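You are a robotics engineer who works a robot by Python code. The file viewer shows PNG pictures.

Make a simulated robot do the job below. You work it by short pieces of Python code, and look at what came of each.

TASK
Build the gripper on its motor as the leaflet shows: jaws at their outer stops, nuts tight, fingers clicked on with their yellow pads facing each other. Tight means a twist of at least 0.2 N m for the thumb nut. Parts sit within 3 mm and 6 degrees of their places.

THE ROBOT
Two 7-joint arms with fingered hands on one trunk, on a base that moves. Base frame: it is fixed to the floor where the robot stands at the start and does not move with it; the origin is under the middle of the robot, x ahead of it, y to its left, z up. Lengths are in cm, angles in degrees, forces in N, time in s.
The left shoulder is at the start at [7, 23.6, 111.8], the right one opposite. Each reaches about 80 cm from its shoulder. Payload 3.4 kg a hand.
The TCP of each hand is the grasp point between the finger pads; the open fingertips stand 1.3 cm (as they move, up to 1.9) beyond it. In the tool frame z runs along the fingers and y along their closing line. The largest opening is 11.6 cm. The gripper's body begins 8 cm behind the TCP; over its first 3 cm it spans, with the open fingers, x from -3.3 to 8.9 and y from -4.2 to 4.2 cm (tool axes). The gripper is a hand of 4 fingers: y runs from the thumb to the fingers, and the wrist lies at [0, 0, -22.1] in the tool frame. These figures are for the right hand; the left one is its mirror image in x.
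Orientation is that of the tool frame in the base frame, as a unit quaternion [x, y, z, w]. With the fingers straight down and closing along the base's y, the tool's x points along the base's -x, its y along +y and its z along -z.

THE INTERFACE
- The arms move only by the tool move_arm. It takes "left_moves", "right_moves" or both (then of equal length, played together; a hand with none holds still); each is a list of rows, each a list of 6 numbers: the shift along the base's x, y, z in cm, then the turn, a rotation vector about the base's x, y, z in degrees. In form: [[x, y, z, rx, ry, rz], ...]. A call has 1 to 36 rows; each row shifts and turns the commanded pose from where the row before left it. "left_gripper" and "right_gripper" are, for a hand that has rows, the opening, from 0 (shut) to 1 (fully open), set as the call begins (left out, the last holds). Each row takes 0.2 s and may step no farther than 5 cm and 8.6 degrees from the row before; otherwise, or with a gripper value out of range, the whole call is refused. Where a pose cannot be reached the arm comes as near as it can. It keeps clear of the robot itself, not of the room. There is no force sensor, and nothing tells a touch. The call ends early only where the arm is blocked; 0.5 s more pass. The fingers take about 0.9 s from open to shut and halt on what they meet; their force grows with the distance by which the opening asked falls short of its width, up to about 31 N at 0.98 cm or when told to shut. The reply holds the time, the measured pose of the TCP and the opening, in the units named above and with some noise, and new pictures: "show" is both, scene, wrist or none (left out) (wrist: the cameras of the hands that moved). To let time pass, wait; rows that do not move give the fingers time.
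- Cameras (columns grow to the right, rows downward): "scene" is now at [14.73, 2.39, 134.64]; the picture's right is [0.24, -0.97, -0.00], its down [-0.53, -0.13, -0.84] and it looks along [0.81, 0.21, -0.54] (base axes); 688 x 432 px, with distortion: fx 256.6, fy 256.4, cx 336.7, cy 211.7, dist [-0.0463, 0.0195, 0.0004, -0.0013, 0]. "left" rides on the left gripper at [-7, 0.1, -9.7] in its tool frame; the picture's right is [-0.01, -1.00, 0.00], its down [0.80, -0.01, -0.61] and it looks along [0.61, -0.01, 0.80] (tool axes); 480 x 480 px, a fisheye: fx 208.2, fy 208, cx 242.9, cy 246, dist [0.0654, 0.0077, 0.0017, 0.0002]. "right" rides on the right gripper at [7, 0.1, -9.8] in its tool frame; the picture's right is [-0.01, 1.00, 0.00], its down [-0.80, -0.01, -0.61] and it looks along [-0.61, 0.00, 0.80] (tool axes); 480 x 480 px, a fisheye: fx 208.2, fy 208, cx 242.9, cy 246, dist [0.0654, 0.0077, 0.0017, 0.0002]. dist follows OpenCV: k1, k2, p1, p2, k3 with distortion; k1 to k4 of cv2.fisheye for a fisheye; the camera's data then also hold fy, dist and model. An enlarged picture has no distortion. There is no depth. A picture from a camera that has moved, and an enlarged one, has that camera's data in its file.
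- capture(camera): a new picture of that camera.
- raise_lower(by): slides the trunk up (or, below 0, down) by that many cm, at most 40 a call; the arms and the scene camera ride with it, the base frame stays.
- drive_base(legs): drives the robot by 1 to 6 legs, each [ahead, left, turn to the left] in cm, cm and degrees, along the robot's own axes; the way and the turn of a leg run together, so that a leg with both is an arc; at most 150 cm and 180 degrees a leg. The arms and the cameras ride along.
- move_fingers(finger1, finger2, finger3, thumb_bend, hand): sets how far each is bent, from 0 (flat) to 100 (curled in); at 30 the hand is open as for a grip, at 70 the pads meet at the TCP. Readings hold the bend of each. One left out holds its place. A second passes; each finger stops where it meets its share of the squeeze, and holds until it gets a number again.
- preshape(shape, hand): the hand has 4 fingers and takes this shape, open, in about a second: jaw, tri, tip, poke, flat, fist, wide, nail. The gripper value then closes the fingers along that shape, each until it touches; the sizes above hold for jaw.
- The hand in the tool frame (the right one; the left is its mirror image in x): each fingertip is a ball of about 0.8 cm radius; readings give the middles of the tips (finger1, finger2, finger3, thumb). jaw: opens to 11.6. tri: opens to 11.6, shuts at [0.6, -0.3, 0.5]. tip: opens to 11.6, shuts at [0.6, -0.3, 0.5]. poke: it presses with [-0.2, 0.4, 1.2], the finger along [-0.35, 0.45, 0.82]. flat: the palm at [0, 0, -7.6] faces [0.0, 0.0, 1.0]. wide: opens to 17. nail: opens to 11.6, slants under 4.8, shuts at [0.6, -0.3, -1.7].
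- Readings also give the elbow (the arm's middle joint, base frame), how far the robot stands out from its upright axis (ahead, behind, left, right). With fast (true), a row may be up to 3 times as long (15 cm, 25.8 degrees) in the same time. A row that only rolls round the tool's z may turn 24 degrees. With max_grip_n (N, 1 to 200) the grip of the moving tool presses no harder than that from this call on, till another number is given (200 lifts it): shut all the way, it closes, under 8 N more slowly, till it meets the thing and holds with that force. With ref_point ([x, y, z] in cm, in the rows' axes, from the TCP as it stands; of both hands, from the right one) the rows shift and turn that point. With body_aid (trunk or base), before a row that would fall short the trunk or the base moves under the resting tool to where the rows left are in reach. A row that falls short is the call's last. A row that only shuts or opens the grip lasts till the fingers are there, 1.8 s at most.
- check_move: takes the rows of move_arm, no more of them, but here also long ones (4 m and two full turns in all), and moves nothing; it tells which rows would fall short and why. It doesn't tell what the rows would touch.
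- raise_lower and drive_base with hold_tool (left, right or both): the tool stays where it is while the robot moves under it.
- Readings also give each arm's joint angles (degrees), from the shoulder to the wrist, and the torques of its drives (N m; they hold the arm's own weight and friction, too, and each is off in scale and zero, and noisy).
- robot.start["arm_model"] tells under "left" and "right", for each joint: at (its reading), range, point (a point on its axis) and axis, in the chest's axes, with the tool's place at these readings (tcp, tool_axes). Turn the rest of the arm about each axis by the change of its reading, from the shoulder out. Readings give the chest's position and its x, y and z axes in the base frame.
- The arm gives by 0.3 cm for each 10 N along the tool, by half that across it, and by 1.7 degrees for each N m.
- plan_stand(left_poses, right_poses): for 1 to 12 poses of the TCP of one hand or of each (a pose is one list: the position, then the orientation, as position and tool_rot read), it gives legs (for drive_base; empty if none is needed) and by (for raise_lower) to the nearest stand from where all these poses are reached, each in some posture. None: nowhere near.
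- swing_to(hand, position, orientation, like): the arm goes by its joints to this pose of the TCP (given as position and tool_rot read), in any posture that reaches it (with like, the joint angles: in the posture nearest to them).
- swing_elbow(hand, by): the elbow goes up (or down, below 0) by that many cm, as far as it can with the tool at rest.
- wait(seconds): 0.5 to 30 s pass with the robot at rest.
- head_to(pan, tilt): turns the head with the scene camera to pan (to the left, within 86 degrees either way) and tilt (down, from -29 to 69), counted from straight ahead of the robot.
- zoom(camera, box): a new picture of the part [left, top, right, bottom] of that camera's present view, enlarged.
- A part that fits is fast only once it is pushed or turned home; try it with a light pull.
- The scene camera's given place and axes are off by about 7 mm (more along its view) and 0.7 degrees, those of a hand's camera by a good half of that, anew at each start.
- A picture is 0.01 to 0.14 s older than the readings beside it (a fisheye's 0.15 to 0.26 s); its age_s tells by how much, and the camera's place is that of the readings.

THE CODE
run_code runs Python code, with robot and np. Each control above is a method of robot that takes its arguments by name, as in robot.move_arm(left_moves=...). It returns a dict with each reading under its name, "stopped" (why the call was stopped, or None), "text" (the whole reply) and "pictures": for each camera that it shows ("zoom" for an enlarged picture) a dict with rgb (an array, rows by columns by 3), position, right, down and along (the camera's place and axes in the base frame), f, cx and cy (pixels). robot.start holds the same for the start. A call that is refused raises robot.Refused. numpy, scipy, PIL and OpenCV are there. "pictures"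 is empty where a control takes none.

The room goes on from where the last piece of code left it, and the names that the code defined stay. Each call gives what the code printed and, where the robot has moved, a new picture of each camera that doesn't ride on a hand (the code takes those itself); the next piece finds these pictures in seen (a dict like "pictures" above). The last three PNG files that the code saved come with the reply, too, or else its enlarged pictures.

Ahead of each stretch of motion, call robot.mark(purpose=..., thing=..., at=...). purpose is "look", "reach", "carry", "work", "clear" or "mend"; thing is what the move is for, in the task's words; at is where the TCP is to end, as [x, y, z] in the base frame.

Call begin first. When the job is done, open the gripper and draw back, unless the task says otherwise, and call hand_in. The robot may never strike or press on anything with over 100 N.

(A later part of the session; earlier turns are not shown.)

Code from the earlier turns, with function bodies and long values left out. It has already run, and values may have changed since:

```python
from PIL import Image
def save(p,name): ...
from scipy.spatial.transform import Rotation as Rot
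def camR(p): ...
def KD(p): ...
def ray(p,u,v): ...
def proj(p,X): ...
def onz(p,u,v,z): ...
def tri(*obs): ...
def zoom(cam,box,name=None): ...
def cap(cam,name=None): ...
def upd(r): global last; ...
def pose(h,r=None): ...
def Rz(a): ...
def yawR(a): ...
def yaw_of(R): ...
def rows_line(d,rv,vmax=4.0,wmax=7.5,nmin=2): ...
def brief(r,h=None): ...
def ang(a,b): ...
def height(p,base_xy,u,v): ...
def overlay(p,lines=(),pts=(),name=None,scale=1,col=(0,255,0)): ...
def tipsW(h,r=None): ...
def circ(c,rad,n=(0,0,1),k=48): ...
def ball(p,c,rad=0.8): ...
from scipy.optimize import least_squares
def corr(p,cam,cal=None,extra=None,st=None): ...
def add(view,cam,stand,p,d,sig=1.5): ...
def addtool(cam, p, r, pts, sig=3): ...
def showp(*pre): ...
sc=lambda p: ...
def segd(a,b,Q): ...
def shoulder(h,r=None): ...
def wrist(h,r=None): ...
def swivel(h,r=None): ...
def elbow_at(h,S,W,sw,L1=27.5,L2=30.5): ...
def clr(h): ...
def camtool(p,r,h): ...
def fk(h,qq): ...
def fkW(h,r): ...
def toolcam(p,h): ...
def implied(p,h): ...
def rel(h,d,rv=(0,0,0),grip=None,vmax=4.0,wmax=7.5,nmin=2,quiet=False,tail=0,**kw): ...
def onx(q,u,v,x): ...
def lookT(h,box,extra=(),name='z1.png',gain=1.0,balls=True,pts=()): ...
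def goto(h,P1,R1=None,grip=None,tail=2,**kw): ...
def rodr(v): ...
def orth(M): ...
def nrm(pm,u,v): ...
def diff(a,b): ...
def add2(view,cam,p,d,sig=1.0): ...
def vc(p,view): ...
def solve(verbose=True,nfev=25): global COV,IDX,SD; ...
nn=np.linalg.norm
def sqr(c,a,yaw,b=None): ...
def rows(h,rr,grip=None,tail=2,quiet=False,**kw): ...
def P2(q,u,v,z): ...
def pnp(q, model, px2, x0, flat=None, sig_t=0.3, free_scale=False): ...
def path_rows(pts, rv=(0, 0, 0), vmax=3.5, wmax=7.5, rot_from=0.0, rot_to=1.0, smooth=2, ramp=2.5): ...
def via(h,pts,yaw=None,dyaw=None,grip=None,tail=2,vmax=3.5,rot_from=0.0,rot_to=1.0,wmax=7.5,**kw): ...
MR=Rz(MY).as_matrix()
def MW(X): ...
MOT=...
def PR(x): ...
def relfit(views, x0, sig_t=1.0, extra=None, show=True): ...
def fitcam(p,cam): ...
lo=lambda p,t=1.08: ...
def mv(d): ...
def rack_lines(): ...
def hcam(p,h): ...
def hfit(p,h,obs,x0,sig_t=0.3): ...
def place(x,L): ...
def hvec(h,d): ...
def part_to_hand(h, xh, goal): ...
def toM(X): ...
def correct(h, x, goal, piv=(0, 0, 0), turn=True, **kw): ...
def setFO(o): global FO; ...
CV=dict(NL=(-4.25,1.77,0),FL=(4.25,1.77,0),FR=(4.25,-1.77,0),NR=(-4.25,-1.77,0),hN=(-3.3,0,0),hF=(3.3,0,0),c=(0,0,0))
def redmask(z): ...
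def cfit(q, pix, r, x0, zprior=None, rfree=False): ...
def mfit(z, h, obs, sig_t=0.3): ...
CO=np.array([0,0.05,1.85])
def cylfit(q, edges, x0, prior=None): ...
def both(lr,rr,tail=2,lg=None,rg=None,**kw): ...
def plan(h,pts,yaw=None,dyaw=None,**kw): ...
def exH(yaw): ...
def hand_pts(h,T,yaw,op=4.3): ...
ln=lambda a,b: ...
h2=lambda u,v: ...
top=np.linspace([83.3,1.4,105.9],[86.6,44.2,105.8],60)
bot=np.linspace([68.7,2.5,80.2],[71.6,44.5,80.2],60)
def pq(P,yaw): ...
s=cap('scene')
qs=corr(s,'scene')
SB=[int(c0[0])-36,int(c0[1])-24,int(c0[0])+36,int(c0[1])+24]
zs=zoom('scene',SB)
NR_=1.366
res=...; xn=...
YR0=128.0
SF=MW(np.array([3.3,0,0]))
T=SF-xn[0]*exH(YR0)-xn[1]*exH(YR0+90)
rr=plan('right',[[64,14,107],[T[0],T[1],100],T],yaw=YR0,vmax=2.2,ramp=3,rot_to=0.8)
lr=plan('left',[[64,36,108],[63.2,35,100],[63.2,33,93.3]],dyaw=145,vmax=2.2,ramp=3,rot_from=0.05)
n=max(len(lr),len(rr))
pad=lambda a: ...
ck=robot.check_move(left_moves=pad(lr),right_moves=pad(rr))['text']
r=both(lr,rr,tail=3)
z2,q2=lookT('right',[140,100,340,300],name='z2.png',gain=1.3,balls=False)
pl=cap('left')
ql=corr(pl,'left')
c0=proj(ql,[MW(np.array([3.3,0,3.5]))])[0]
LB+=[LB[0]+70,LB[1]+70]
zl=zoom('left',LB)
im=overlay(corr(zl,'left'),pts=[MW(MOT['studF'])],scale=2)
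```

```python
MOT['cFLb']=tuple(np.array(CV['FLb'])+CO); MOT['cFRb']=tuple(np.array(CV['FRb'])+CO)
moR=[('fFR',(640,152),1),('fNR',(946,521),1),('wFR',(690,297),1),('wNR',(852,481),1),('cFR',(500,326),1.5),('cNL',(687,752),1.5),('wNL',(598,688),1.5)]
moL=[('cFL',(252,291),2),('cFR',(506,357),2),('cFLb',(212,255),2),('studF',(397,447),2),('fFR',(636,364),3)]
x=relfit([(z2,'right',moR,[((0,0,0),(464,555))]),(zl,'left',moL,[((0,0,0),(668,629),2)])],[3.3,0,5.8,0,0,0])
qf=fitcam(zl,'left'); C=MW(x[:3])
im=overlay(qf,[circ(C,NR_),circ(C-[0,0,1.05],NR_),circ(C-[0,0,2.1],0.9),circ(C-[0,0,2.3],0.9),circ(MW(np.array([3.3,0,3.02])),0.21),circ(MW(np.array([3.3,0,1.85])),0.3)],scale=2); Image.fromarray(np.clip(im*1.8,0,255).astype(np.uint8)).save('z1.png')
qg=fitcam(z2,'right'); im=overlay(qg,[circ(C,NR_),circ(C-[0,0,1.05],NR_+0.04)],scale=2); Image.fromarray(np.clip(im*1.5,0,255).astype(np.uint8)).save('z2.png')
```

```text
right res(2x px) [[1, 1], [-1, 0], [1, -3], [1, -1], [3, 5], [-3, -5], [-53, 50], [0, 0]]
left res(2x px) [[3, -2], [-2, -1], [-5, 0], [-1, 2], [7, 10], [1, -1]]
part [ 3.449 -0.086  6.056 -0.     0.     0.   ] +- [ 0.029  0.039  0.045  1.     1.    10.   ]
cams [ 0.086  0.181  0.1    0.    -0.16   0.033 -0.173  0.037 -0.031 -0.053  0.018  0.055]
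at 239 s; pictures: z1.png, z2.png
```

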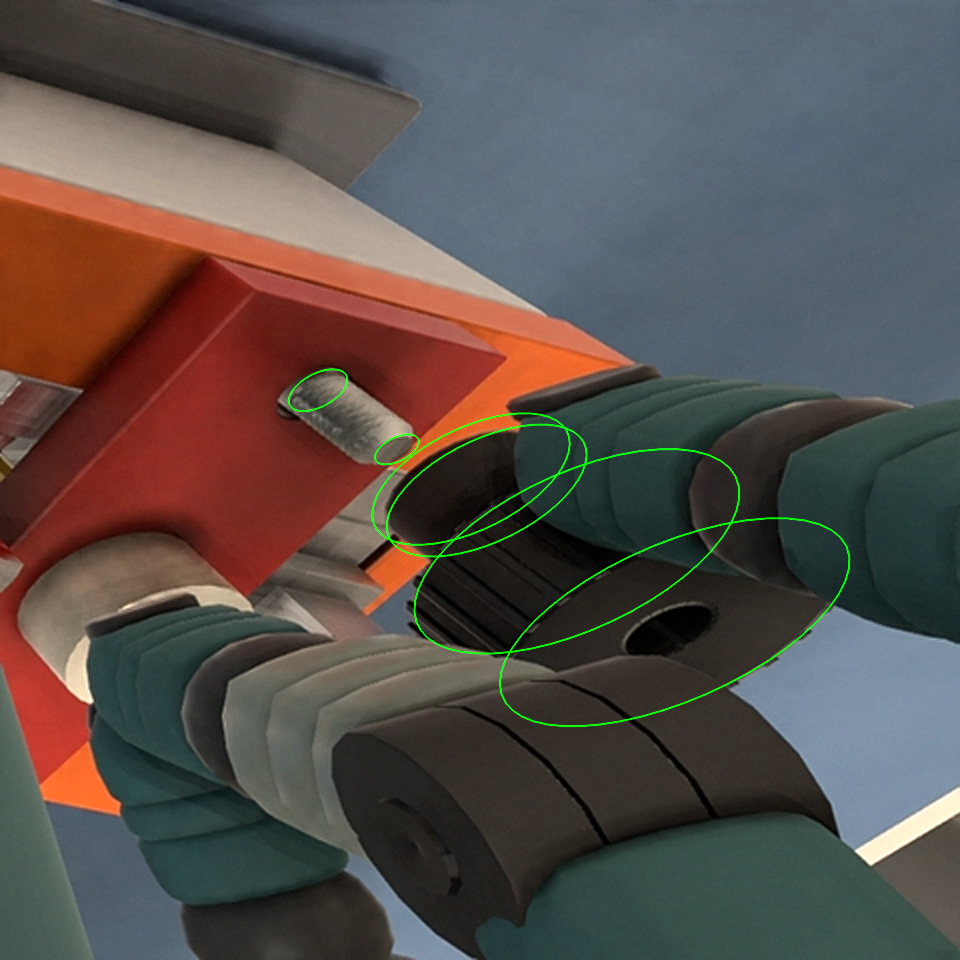

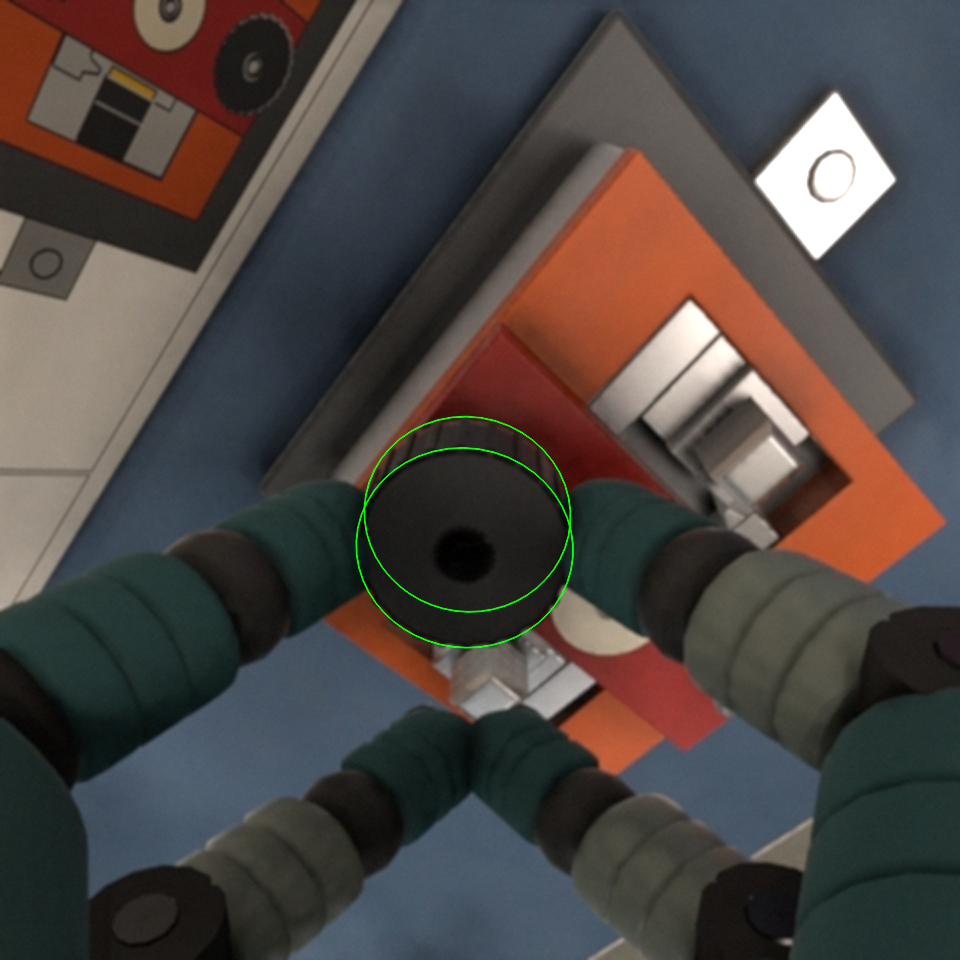

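```python
moR=[('fFR',(640,152),1),('fNR',(946,521),1),('wFR',(690,297),1),('wNR',(852,481),1),('cFR',(500,326),2.5),('cNL',(687,752),2.5)]
moL=[('cFL',(252,291),2),('cFR',(506,357),2),('cFLb',(212,255),2),('studF',(397,447),1.5)]
x=relfit([(z2,'right',moR,[((0,0,0),(464,555))]),(zl,'left',moL,[((0,0,0),(668,629),2)])],[3.3,0,5.8,0,0,0])
qf=fitcam(zl,'left'); qg=fitcam(z2,'right')
def edge_res(q,c0,n,r_,pix):
    # pixel distance of the points from the projected circle
    uv=2*proj(q,circ(c0,r_,n,k=240))+.5; out=[]
    for p in np.array(pix,float):
        d=nn(uv-p,axis=1); i=int(np.argmin(d[:-1])); a=uv[(i-1)%240]; b=uv[(i+1)%240]; t=(b-a)/nn(b-a); out.append(t[0]*(p-uv[i])[1]-t[1]*(p-uv[i])[0])
    return out
def f(v):
    C=MW(v[:3]); n=MR@Rot.from_rotvec([v[3],v[4],0],degrees=True).apply([0,0,1]); rh,th,rb,hh=v[5:9]
    e=edge_res(qf,C-hh*n,n,rb,[(388,505),(400,478),(440,452),(480,436),(512,431),(391,528)])
    e+=edge_res(qf,C-th*n,n,rh+0.03,[(408,605),(415,578),(440,550),(470,520),(495,502)])
    e+=edge_res(qf,C,n,rh,[(530,632),(560,605),(600,578),(635,558),(823,603),(775,657),(735,680)])
    e+=[2*a for a in edge_res(qg,C,n,rh,[(464,450),(466,643),(393,474),(538,476),(395,616),(540,614)])]
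    e+=[2*a for a in edge_res(qg,C-th*n,n,rh+0.04,[(464,418)])]
    e+=list(2*proj(qf,[C])[0]+.5-[668,629])+list(2*(2*proj(qg,[C])[0]+.5-[464,555]))
    return np.r_[e,v[3:5]/1.5]
s_=least_squares(f,np.r_[x[:3],0,0,1.33,1.05,0.8,2.2],loss='soft_l1',f_scale=3); v=s_.x; print(v,np.round(s_.fun))
C=MW(v[:3]); n=MR@Rot.from_rotvec([v[3],v[4],0],degrees=True).apply([0,0,1]); print('foot centre',toM(C-v[8]*n))
im=overlay(qf,[circ(C,v[5],n),circ(C-v[6]*n,v[5],n),circ(C-v[8]*n,v[7],n),circ(C-v[8]*n,0.33,n),circ(MW(np.array([3.3,0,3.02])),0.21),circ(MW(np.array([3.3,0,1.85])),0.3)],scale=2); Image.fromarray(np.clip(im*1.8,0,255).astype(np.uint8)).save('z1.png')
```

```text
right res(2x px) [[0, 0], [-1, 1], [0, -2], [0, 0], [2, 5], [-4, -3], [0, 0]]
left res(2x px) [[3, -2], [0, 0], [-5, 0], [0, 3], [0, -1]]
part [ 3.443 -0.107  6.029  0.     0.    -0.   ] +- [ 0.028  0.04   0.045  1.     1.    10.   ]
cams [ 0.083  0.147  0.162  0.01  -0.053  0.036 -0.119  0.05  -0.002 -0.036 -0.039  0.003]
[ 3.436 -0.132  6.026  0.21   1.47   1.312  1.125  0.736  2.291] [ 0.  4. -1. -2. -1.  0.  3.  3. -2. -1. -1.  2. -0. -2. -1. -2.  4.  1. -1. -2.  2.  3. -0. -6.  0.  1. -0.  4. -1.  0.  1.]
foot centre [ 3.377 -0.124  3.735]
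at 239 s; pictures: z1.png
```

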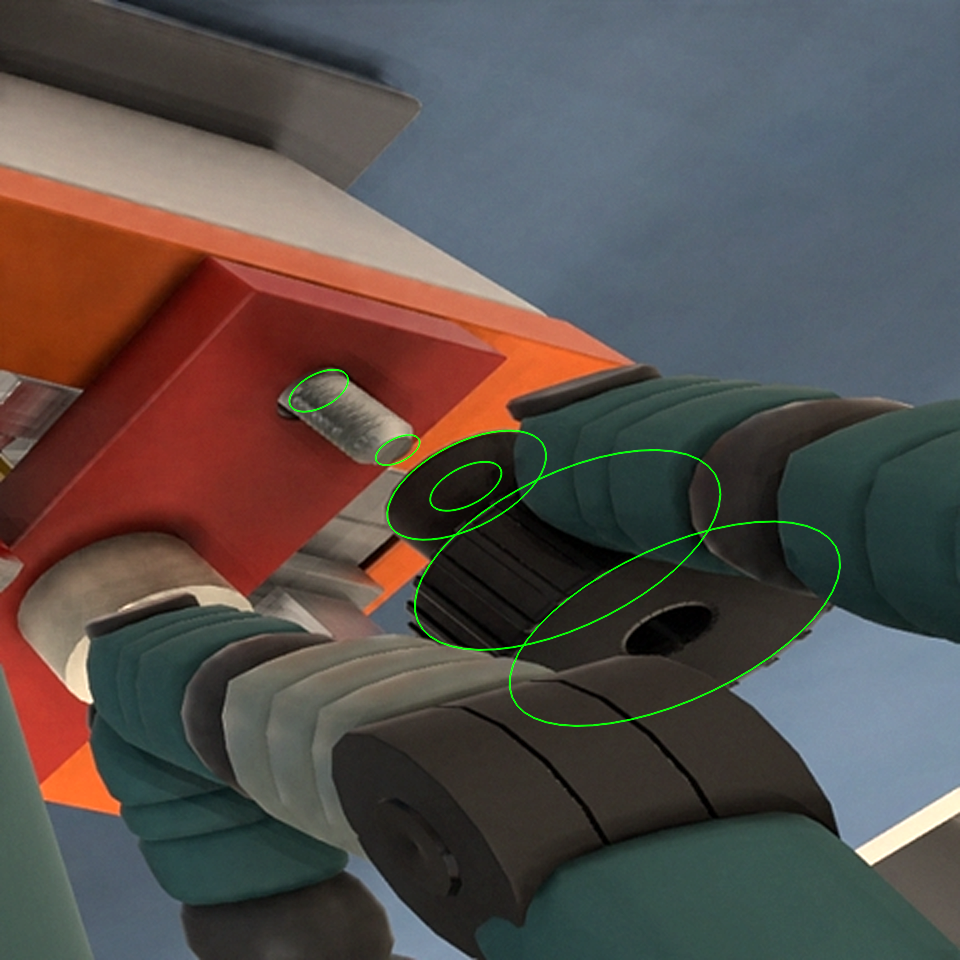

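```python
d=mv(np.array([-0.09,0.14,0]))
r=rows('right',[[d[0],d[1],-0.15],[0,0,-0.25],[0,0,-0.2],[0,0,-0.15]],tail=3)
def views():
    global z2,zl
    z2,_=lookT('right',[140,100,340,300],name='z2.png',gain=1.3,balls=False)
    zl=zoom('left',LB); im=overlay(fitcam(zl,'left'),[circ(MW(np.array([3.3,0,zz_])),0.74) for zz_ in (3.02,)],scale=2); Image.fromarray(np.clip(im*1.8,0,255).astype(np.uint8)).save('z1.png')
views()
```

```text
t=240.2 stopped=None
right: P=[62.25 16.96 91.2 ] yaw=128.0 zaxis=[ 0.001  0.002 -1.   ] w=1.52 q=[96.7, 13.3, -123.6, 105.5, 87.6, -57.2, -126.6] elbow=[59.83, -8.99, 129.97]
   tips=[[1.93, 1.92, 0.38], [-1.9, 0.63, 0.51], [-1.83, -0.58, 0.43], [1.91, -1.8, 0.41]] bend=[63.0, 71.0, 71.0, 63.0] tq=[10.88, 0.49, 5.37, 0.19, 0.03, -0.01, 0.16]
base=[24.93, 18.36, 0.5] chest=[25.6, 18.54, 128.29]
at 240 s; pictures: scene, z2.png, z1.png
```

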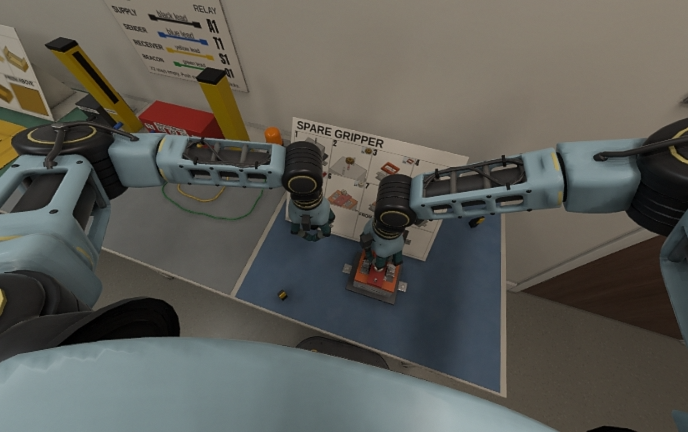

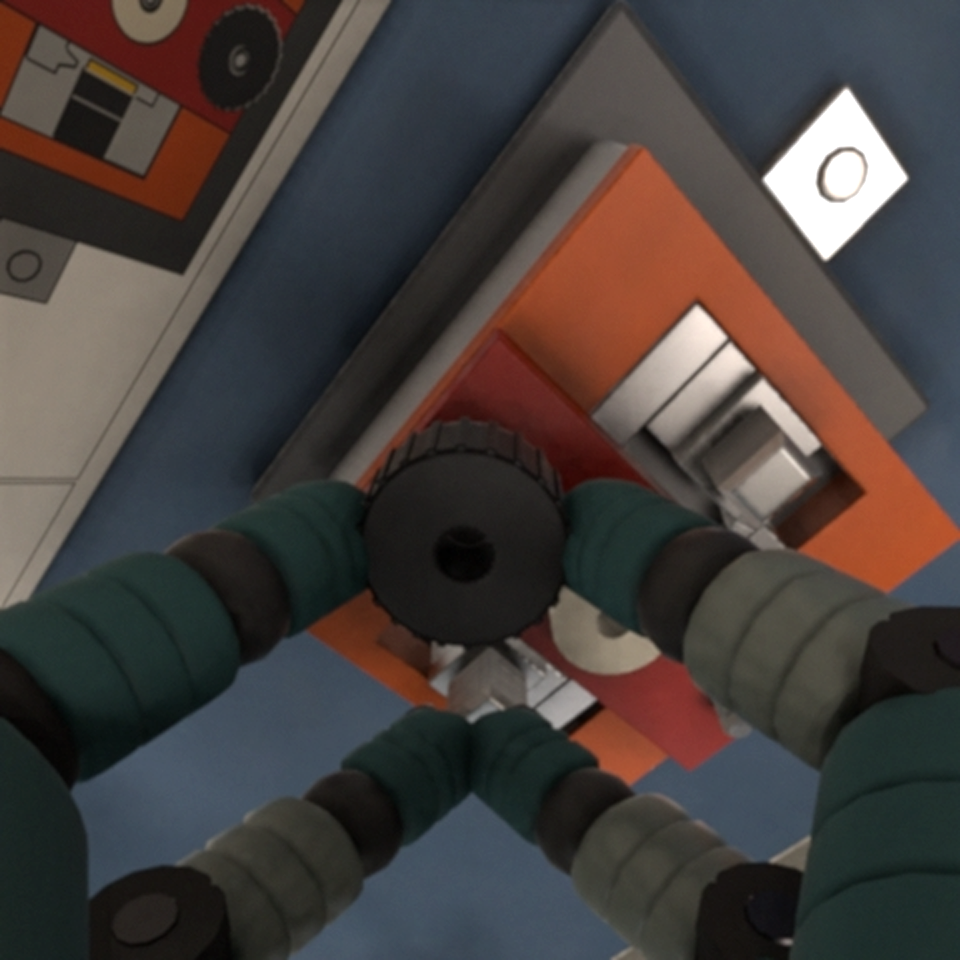

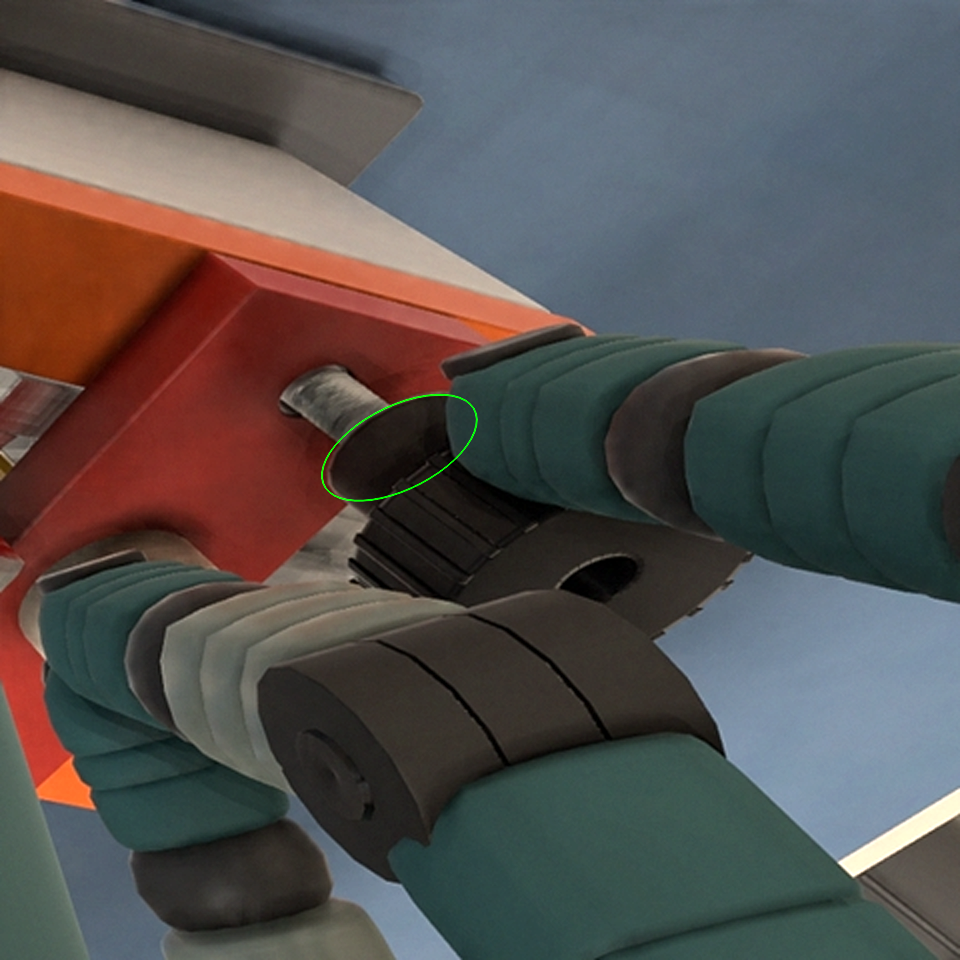

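```python
moR=[('fFR',(641,148),1),('wFR',(696,301),1),('wNR',(865,493),1),('cFR',(497,329),2.5),('cNL',(692,771),2.5)]
moL=[('cFL',(253,288),2),('cFLb',(212,252),2),((3.3,0.05,1.85),(319,391),2)]
x=relfit([(z2,'right',moR,[((0,0,0),(464,555))]),(zl,'left',moL,[((0,0,0),(598,579),2)])],[3.3,0,5.3,0,0,0])
```

```text
right res(2x px) [[2, 1], [0, -2], [0, 0], [0, 9], [-5, -1], [0, 0]]
left res(2x px) [[5, -1], [-2, 1], [-2, -3], [-1, 2]]
part [ 3.372 -0.119  5.282 -0.     0.    -0.   ] +- [ 0.03   0.042  0.052  1.     1.    10.   ]
cams [ 0.157  0.166  0.276 -0.035 -0.024  0.107 -0.095  0.059  0.046  0.018 -0.047  0.02 ]
at 240 s; pictures: none, as the robot has not moved
```

```python
zz=zoom('right',[215,120,345,250]); im=overlay(fitcam(zz,'right'),[[MW(np.array(MOT[k])) for k in ('fFL','fFR','fNR','fNL')],[MW(np.array(MOT[k])) for k in ('wFL','wFR','wNR','wNL')],[MW(np.array(MOT[k])) for k in ('cFL','cFR','cNR')]],scale=2); Image.fromarray(np.clip(im*1.3,0,255).astype(np.uint8)).save('z2.png')
zs=zoom('scene',SB); im=overlay(corr(zs,'scene'),[[MW(np.array(MOT[k])) for k in ('fNL','fFL','fFR','fNR','fNL')],circ(MW(np.array([3.3,0,5.3])),1.33),circ(MW(np.array([3.3,0,3.0])),0.74)],scale=2); Image.fromarray(np.clip(im*1.6,0,255).astype(np.uint8)).save('z1.png')
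```

```text
at 240 s; pictures: z2.png, z1.png
```

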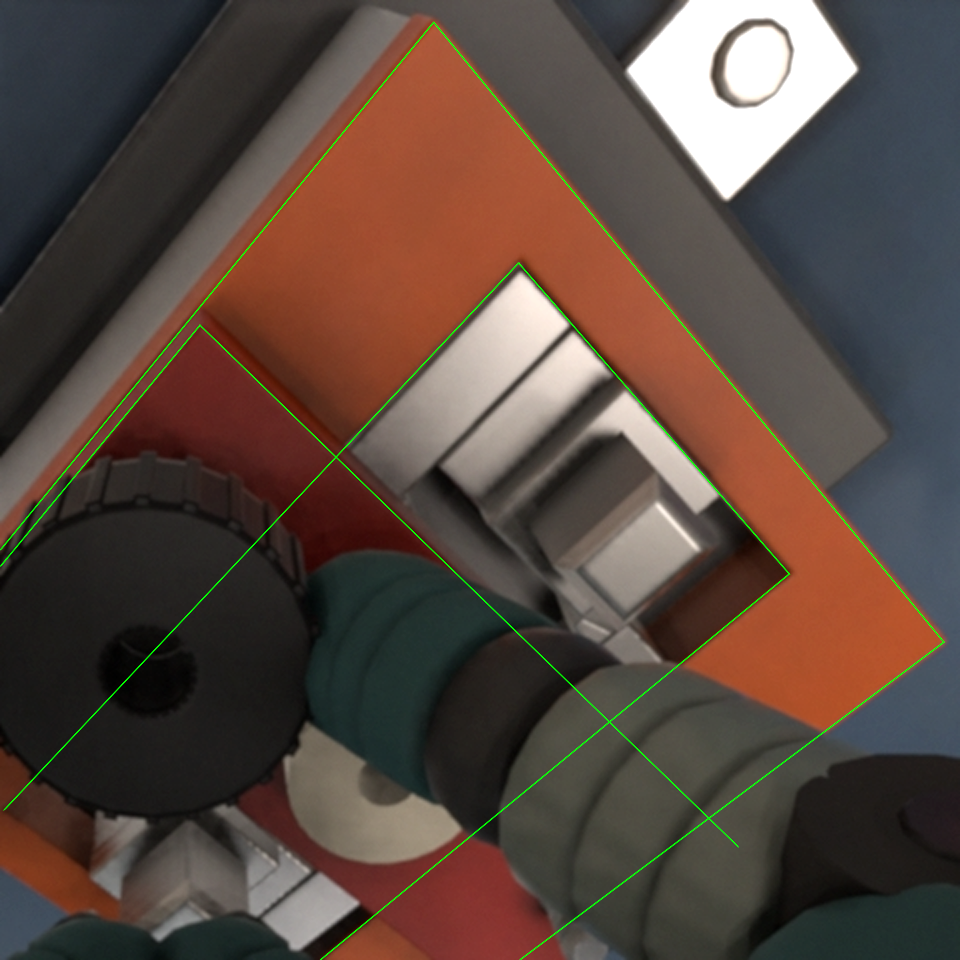

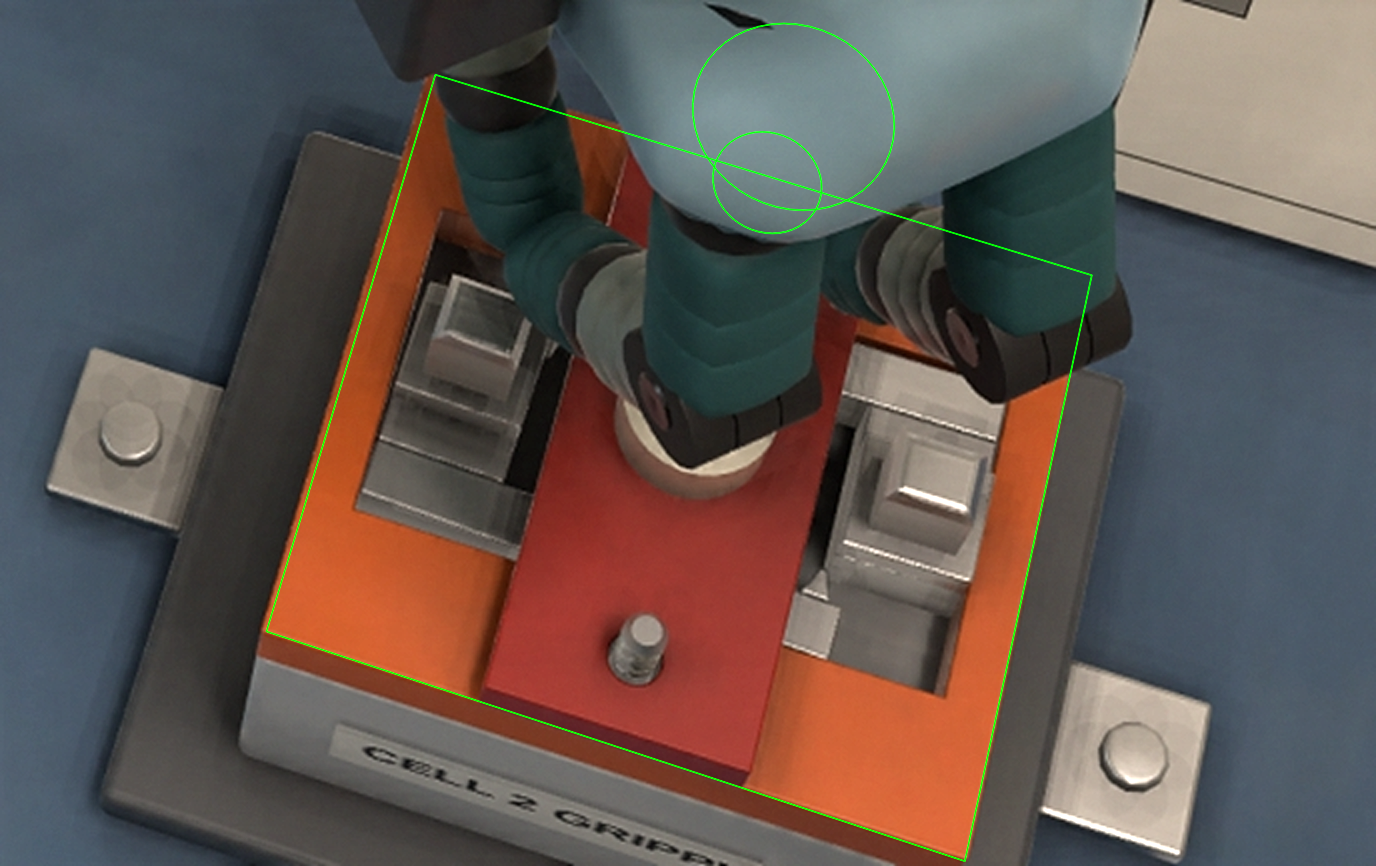

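```python
d=mv(np.array([-0.02,0.15,0]))
r=rows('right',[[d[0],d[1],0],[0,0,-0.1],[0,0,-0.1],[0,0,-0.1]],tail=3)
views()
```

```text
t=241.7 stopped=None
right: P=[62.25 16.87 90.92] yaw=128.0 zaxis=[ 0.001  0.002 -1.   ] w=1.52 q=[96.2, 13.0, -123.8, 105.1, 87.1, -57.0, -126.4] elbow=[59.86, -8.59, 129.45]
   tips=[[1.92, 1.79, 0.44], [-1.9, 0.63, 0.51], [-1.83, -0.58, 0.43], [1.91, -1.8, 0.41]] bend=[63.0, 71.0, 71.0, 63.0] tq=[10.48, 0.11, 5.26, 0.02, 0.05, -0.05, 0.16]
base=[24.93, 18.36, 0.5] chest=[25.6, 18.54, 128.29]
at 242 s; pictures: scene, z2.png, z1.png
```

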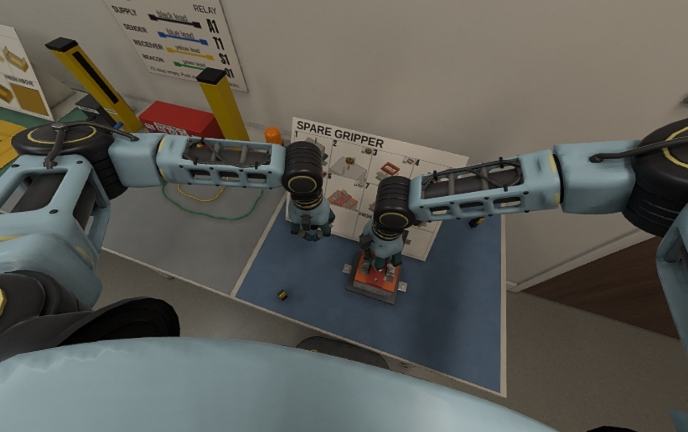

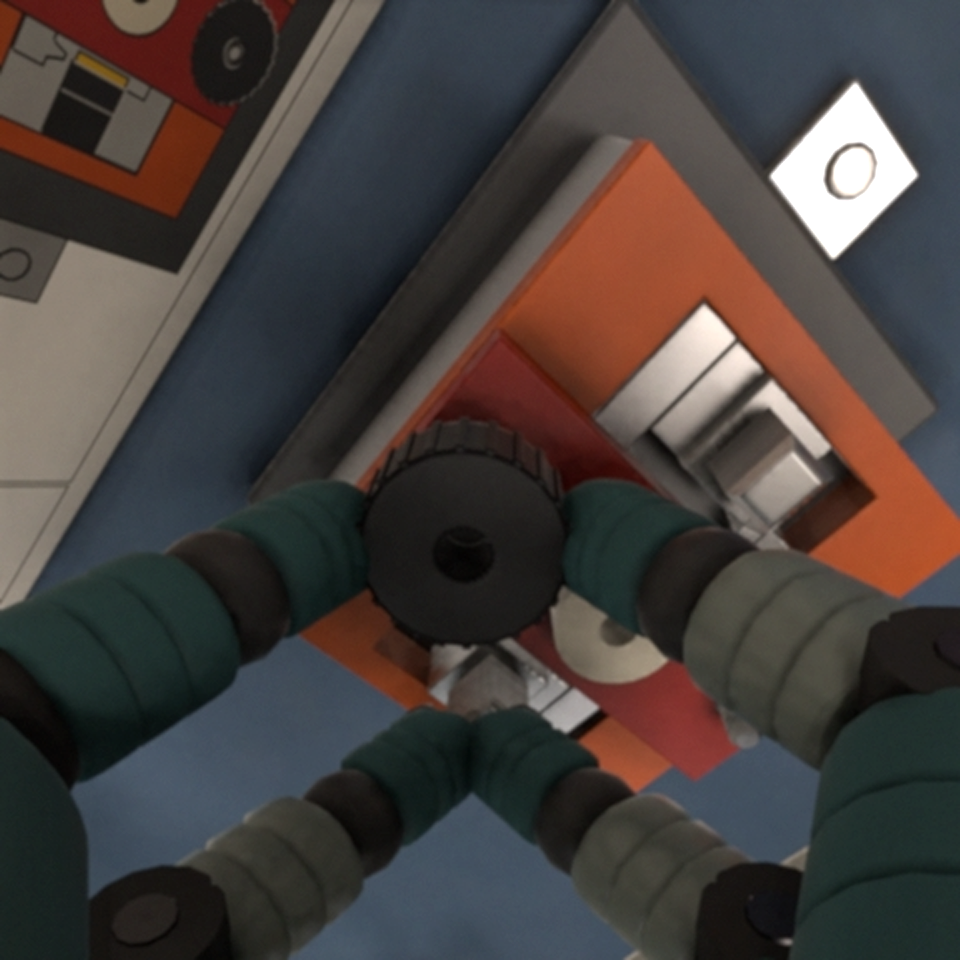

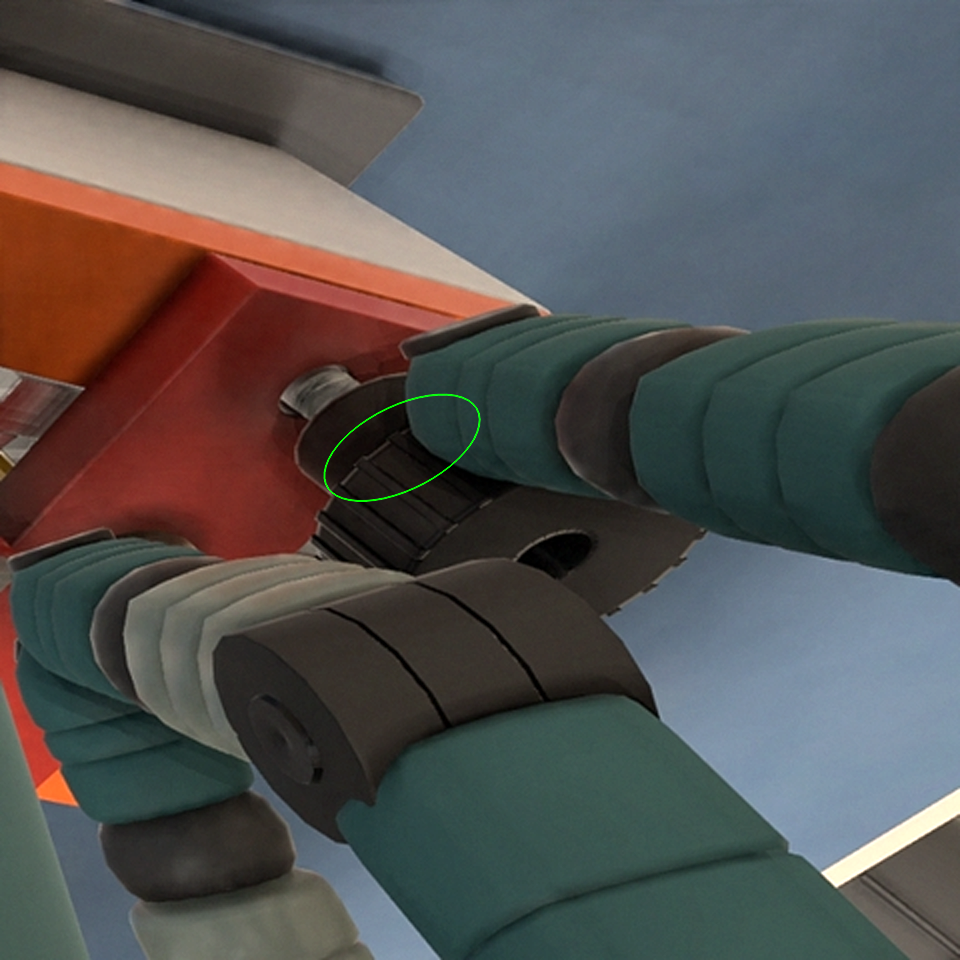

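```python
r=rows('right',[[0,0,-0.12],[0,0,-0.12]],tail=3)
def views():
    global z2,zl
    z2,_=lookT('right',[140,100,340,300],name='z2.png',gain=1.3,balls=False)
    zl=zoom('left',LB); im=overlay(fitcam(zl,'left'),[circ(MW(np.array([3.3,0.03,zz_])),0.74) for zz_ in (1.85,2.4)],scale=2); Image.fromarray(np.clip(im*1.8,0,255).astype(np.uint8)).save('z1.png')
views()
```

```text
t=242.8 stopped=None
right: P=[62.21 17.03 90.64] yaw=128.0 zaxis=[ 0.001  0.002 -1.   ] w=1.51 q=[95.8, 12.8, -124.0, 104.7, 86.8, -56.8, -126.3] elbow=[59.69, -8.33, 129.34]
   tips=[[1.89, 1.87, 0.36], [-1.9, 0.63, 0.51], [-1.83, -0.58, 0.43], [1.91, -1.8, 0.41]] bend=[63.0, 71.0, 71.0, 63.0] tq=[11.05, 0.94, 5.6, 0.02, -0.16, -0.02, 0.16]
base=[24.93, 18.36, 0.5] chest=[25.58, 18.53, 128.28]
at 243 s; pictures: scene, z2.png, z1.png
```

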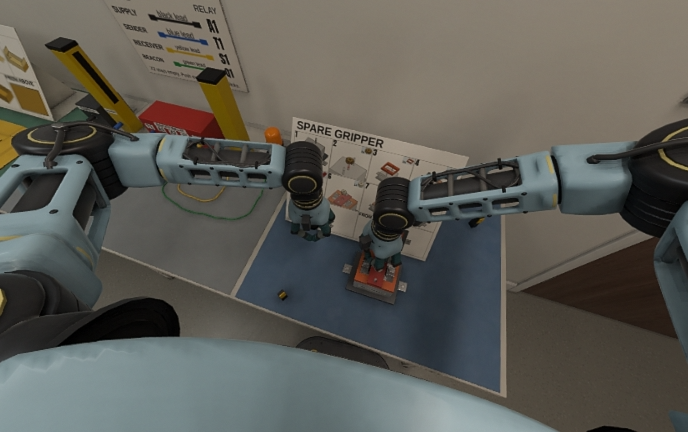

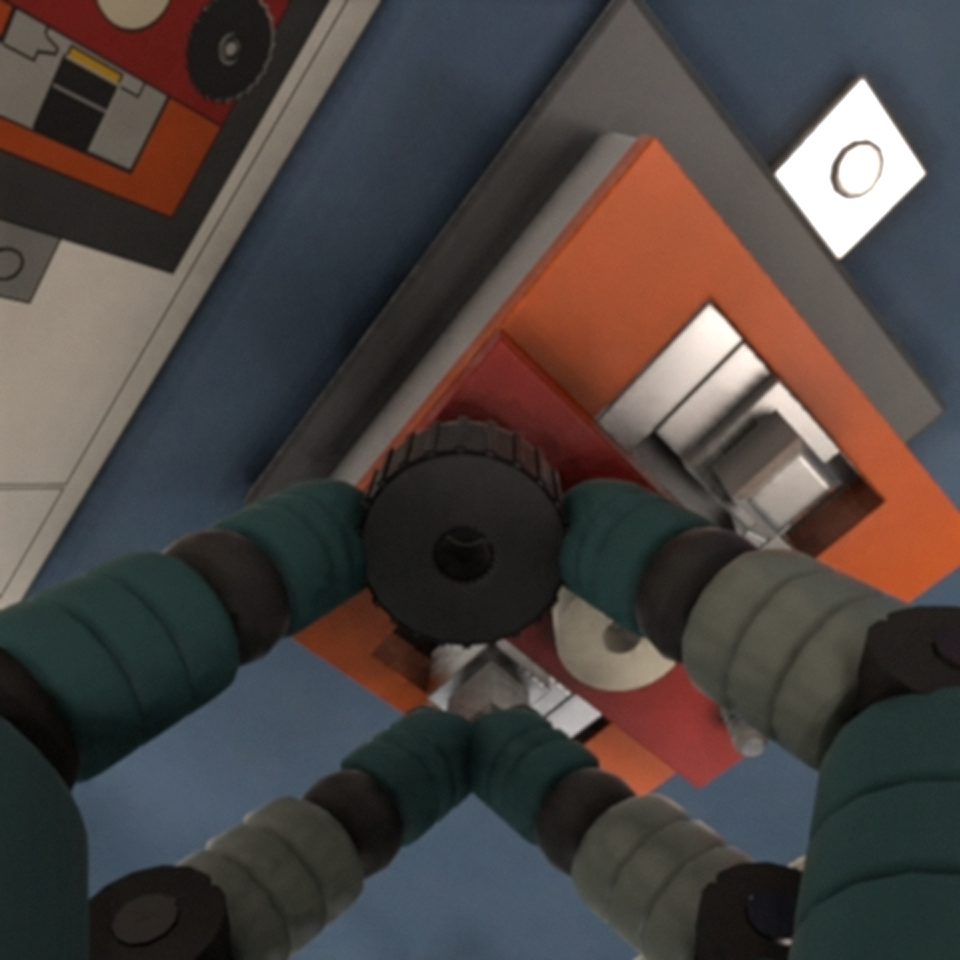

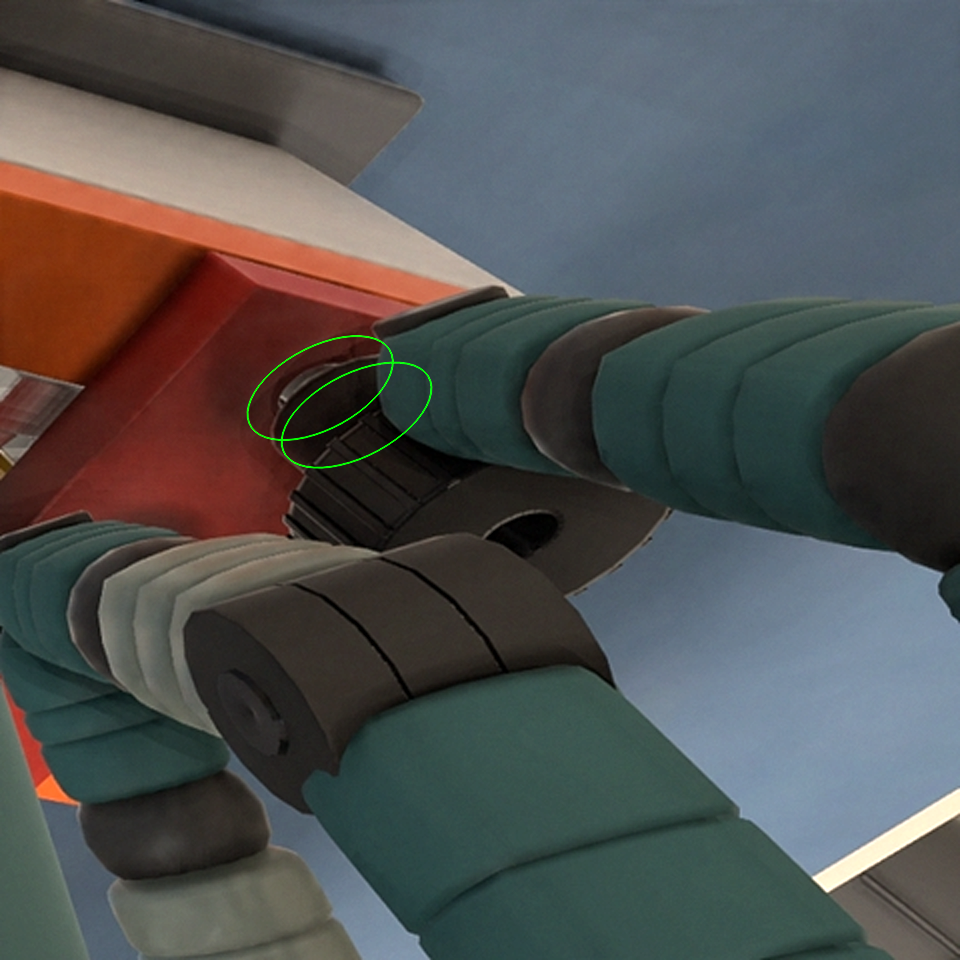

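```python
NR_=1.325
def nut_in_hand(z,h,top,bot,cen):
    qh=hcam(z,h); s=1 if h=='left' else -1
    f=lambda zz_:nn(P2(qh,*top,zz_)-P2(qh,*bot,zz_))-2*NR_
    from scipy.optimize import brentq
    zz_=brentq(f,-6,4); return P2(qh,*cen,zz_)
cR=np.array(P2(hcam(z2,'right'),463,554,0.2)); print(cR, nut_in_hand(z2,'right',(463,450),(465,643),(463,554)))
def screw(h,deg,dz,c,step=8.3,tail=2,pre=(),post=(),**kw):
    n=int(np.ceil(abs(deg)/step))+1; w=np.ones(n); w[0]=w[-1]=0.5; w/=w.sum()
    rr=[list(p) for p in pre]+[[0,0,dz*a,0,0,deg*a] for a in w]+[list(p) for p in post]
    return rows(h,rr,tail=tail,ref_point=[float(a) for a in hvec(h,[c[0],c[1],0])],**kw)
robot.mark(purpose='work',thing='thumb nut',at=[64.6,16.8,90.4])
r=screw('right',-85,-0.1,cR,tail=3)
views()
```

```text
[-1.988 -0.005  0.2  ] [-2.002 -0.003  0.23 ]
t=245.9 stopped=None
right: P=[64.88 16.79 90.63] yaw=43.1 zaxis=[-0.    -0.011 -1.   ] w=1.47 q=[94.7, 12.4, -123.3, 98.8, 89.6, -58.0, -47.3] elbow=[59.52, -8.58, 128.9]
   tips=[[1.89, 1.87, 0.36], [-1.9, 0.63, 0.51], [-1.83, -0.58, 0.43], [1.9, -1.73, 0.4]] bend=[63.0, 71.0, 71.0, 63.0] tq=[12.32, 0.69, 5.43, -1.01, -0.51, -0.15, 0.16]
base=[24.93, 18.37, 0.5] chest=[25.73, 18.69, 128.5]
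at 246 s; pictures: scene, z2.png, z1.png
```

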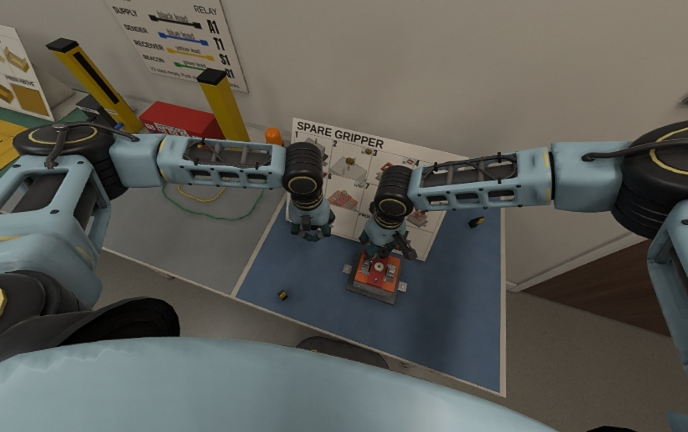

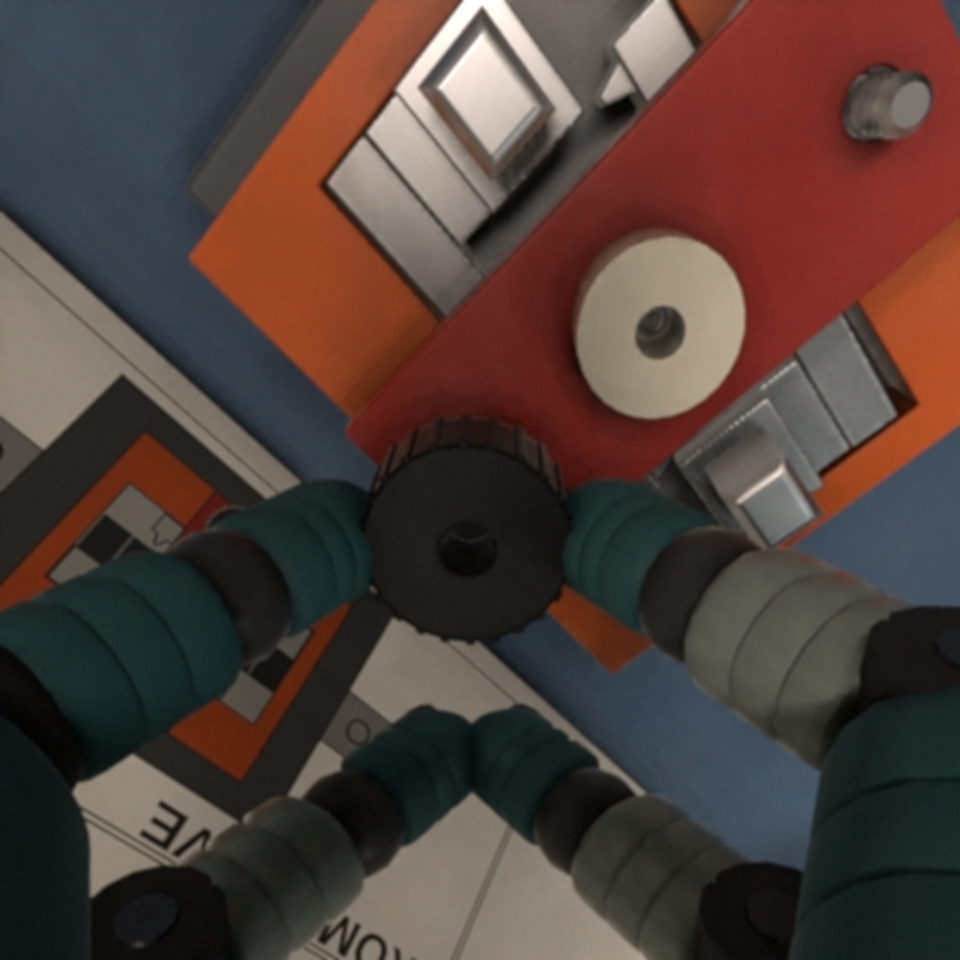

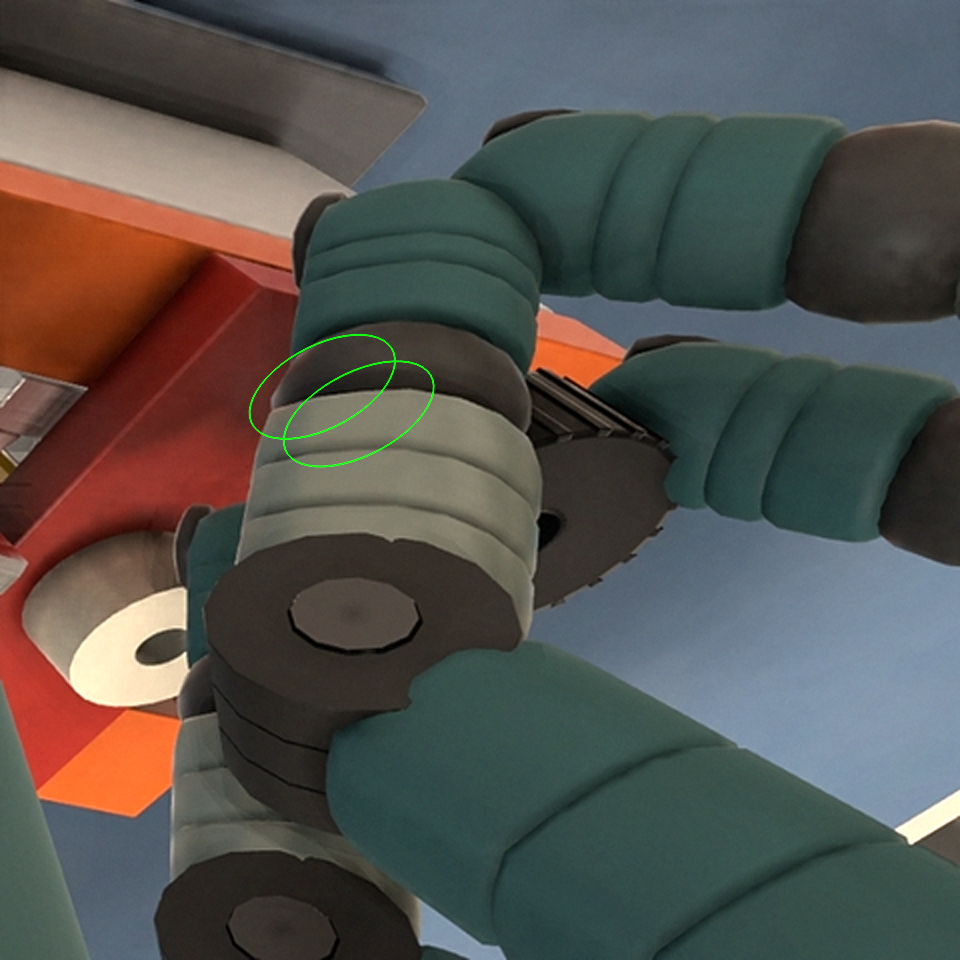

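```python
MOT['bush']=(0.02,0.07,2.9)
obs=[('studN',(910,102)),('bush',(660,331)),('fFR',(189,259)),('wFR',(322,184)),('wNL',(917,403)),('fFL',(614,671)),('cFR',(346,435))]
xm=mfit(z2,'right',obs)
c=nut_in_hand(z2,'right',(467,446),(469,638),(467,549)); print(c,'nut top in motor axes',PR(xm).T@(c-xm[:3]),'stud axis in hand',xm[:3]+PR(xm)@[3.3,0.03,4.5])
```

```text
expected [ -4.33    2.514  -4.593   0.616   0.046 -47.57 ]
pose [ -4.282   2.498  -4.288   0.45    0.012 -47.386] +- [0.013 0.012 0.031 0.231 0.259 0.132] rms 0.66
res [[0, -2], [1, 2], [2, -1], [-1, 2], [0, 0], [-2, 1], [0, -2]]
[-2.014  0.045  0.11 ] nut top in motor axes [3.34  0.043 4.398] stud axis in hand [-2.051  0.065  0.211]
at 246 s; pictures: none, as the robot has not moved
```

```python
r=screw('right',-105,-0.1,[-1.95,0.02],tail=3)
views()
```

```text
t=249.4 stopped=None
right: P=[64.26 13.8  90.52] yaw=-62.0 zaxis=[-0.014 -0.001 -1.   ] w=1.52 q=[95.2, 18.4, -124.5, 103.4, 87.8, -57.0, 56.4] elbow=[59.0, -11.07, 129.32]
   tips=[[1.85, 1.79, 0.43], [-1.9, 0.63, 0.51], [-1.83, -0.58, 0.43], [1.93, -1.94, 0.4]] bend=[64.0, 71.0, 71.0, 62.0] tq=[10.11, -0.15, 5.27, 0.22, -0.03, 0.12, 0.14]
base=[24.93, 18.36, 0.5] chest=[25.49, 18.6, 128.62]
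at 249 s; pictures: scene, z2.png, z1.png
```

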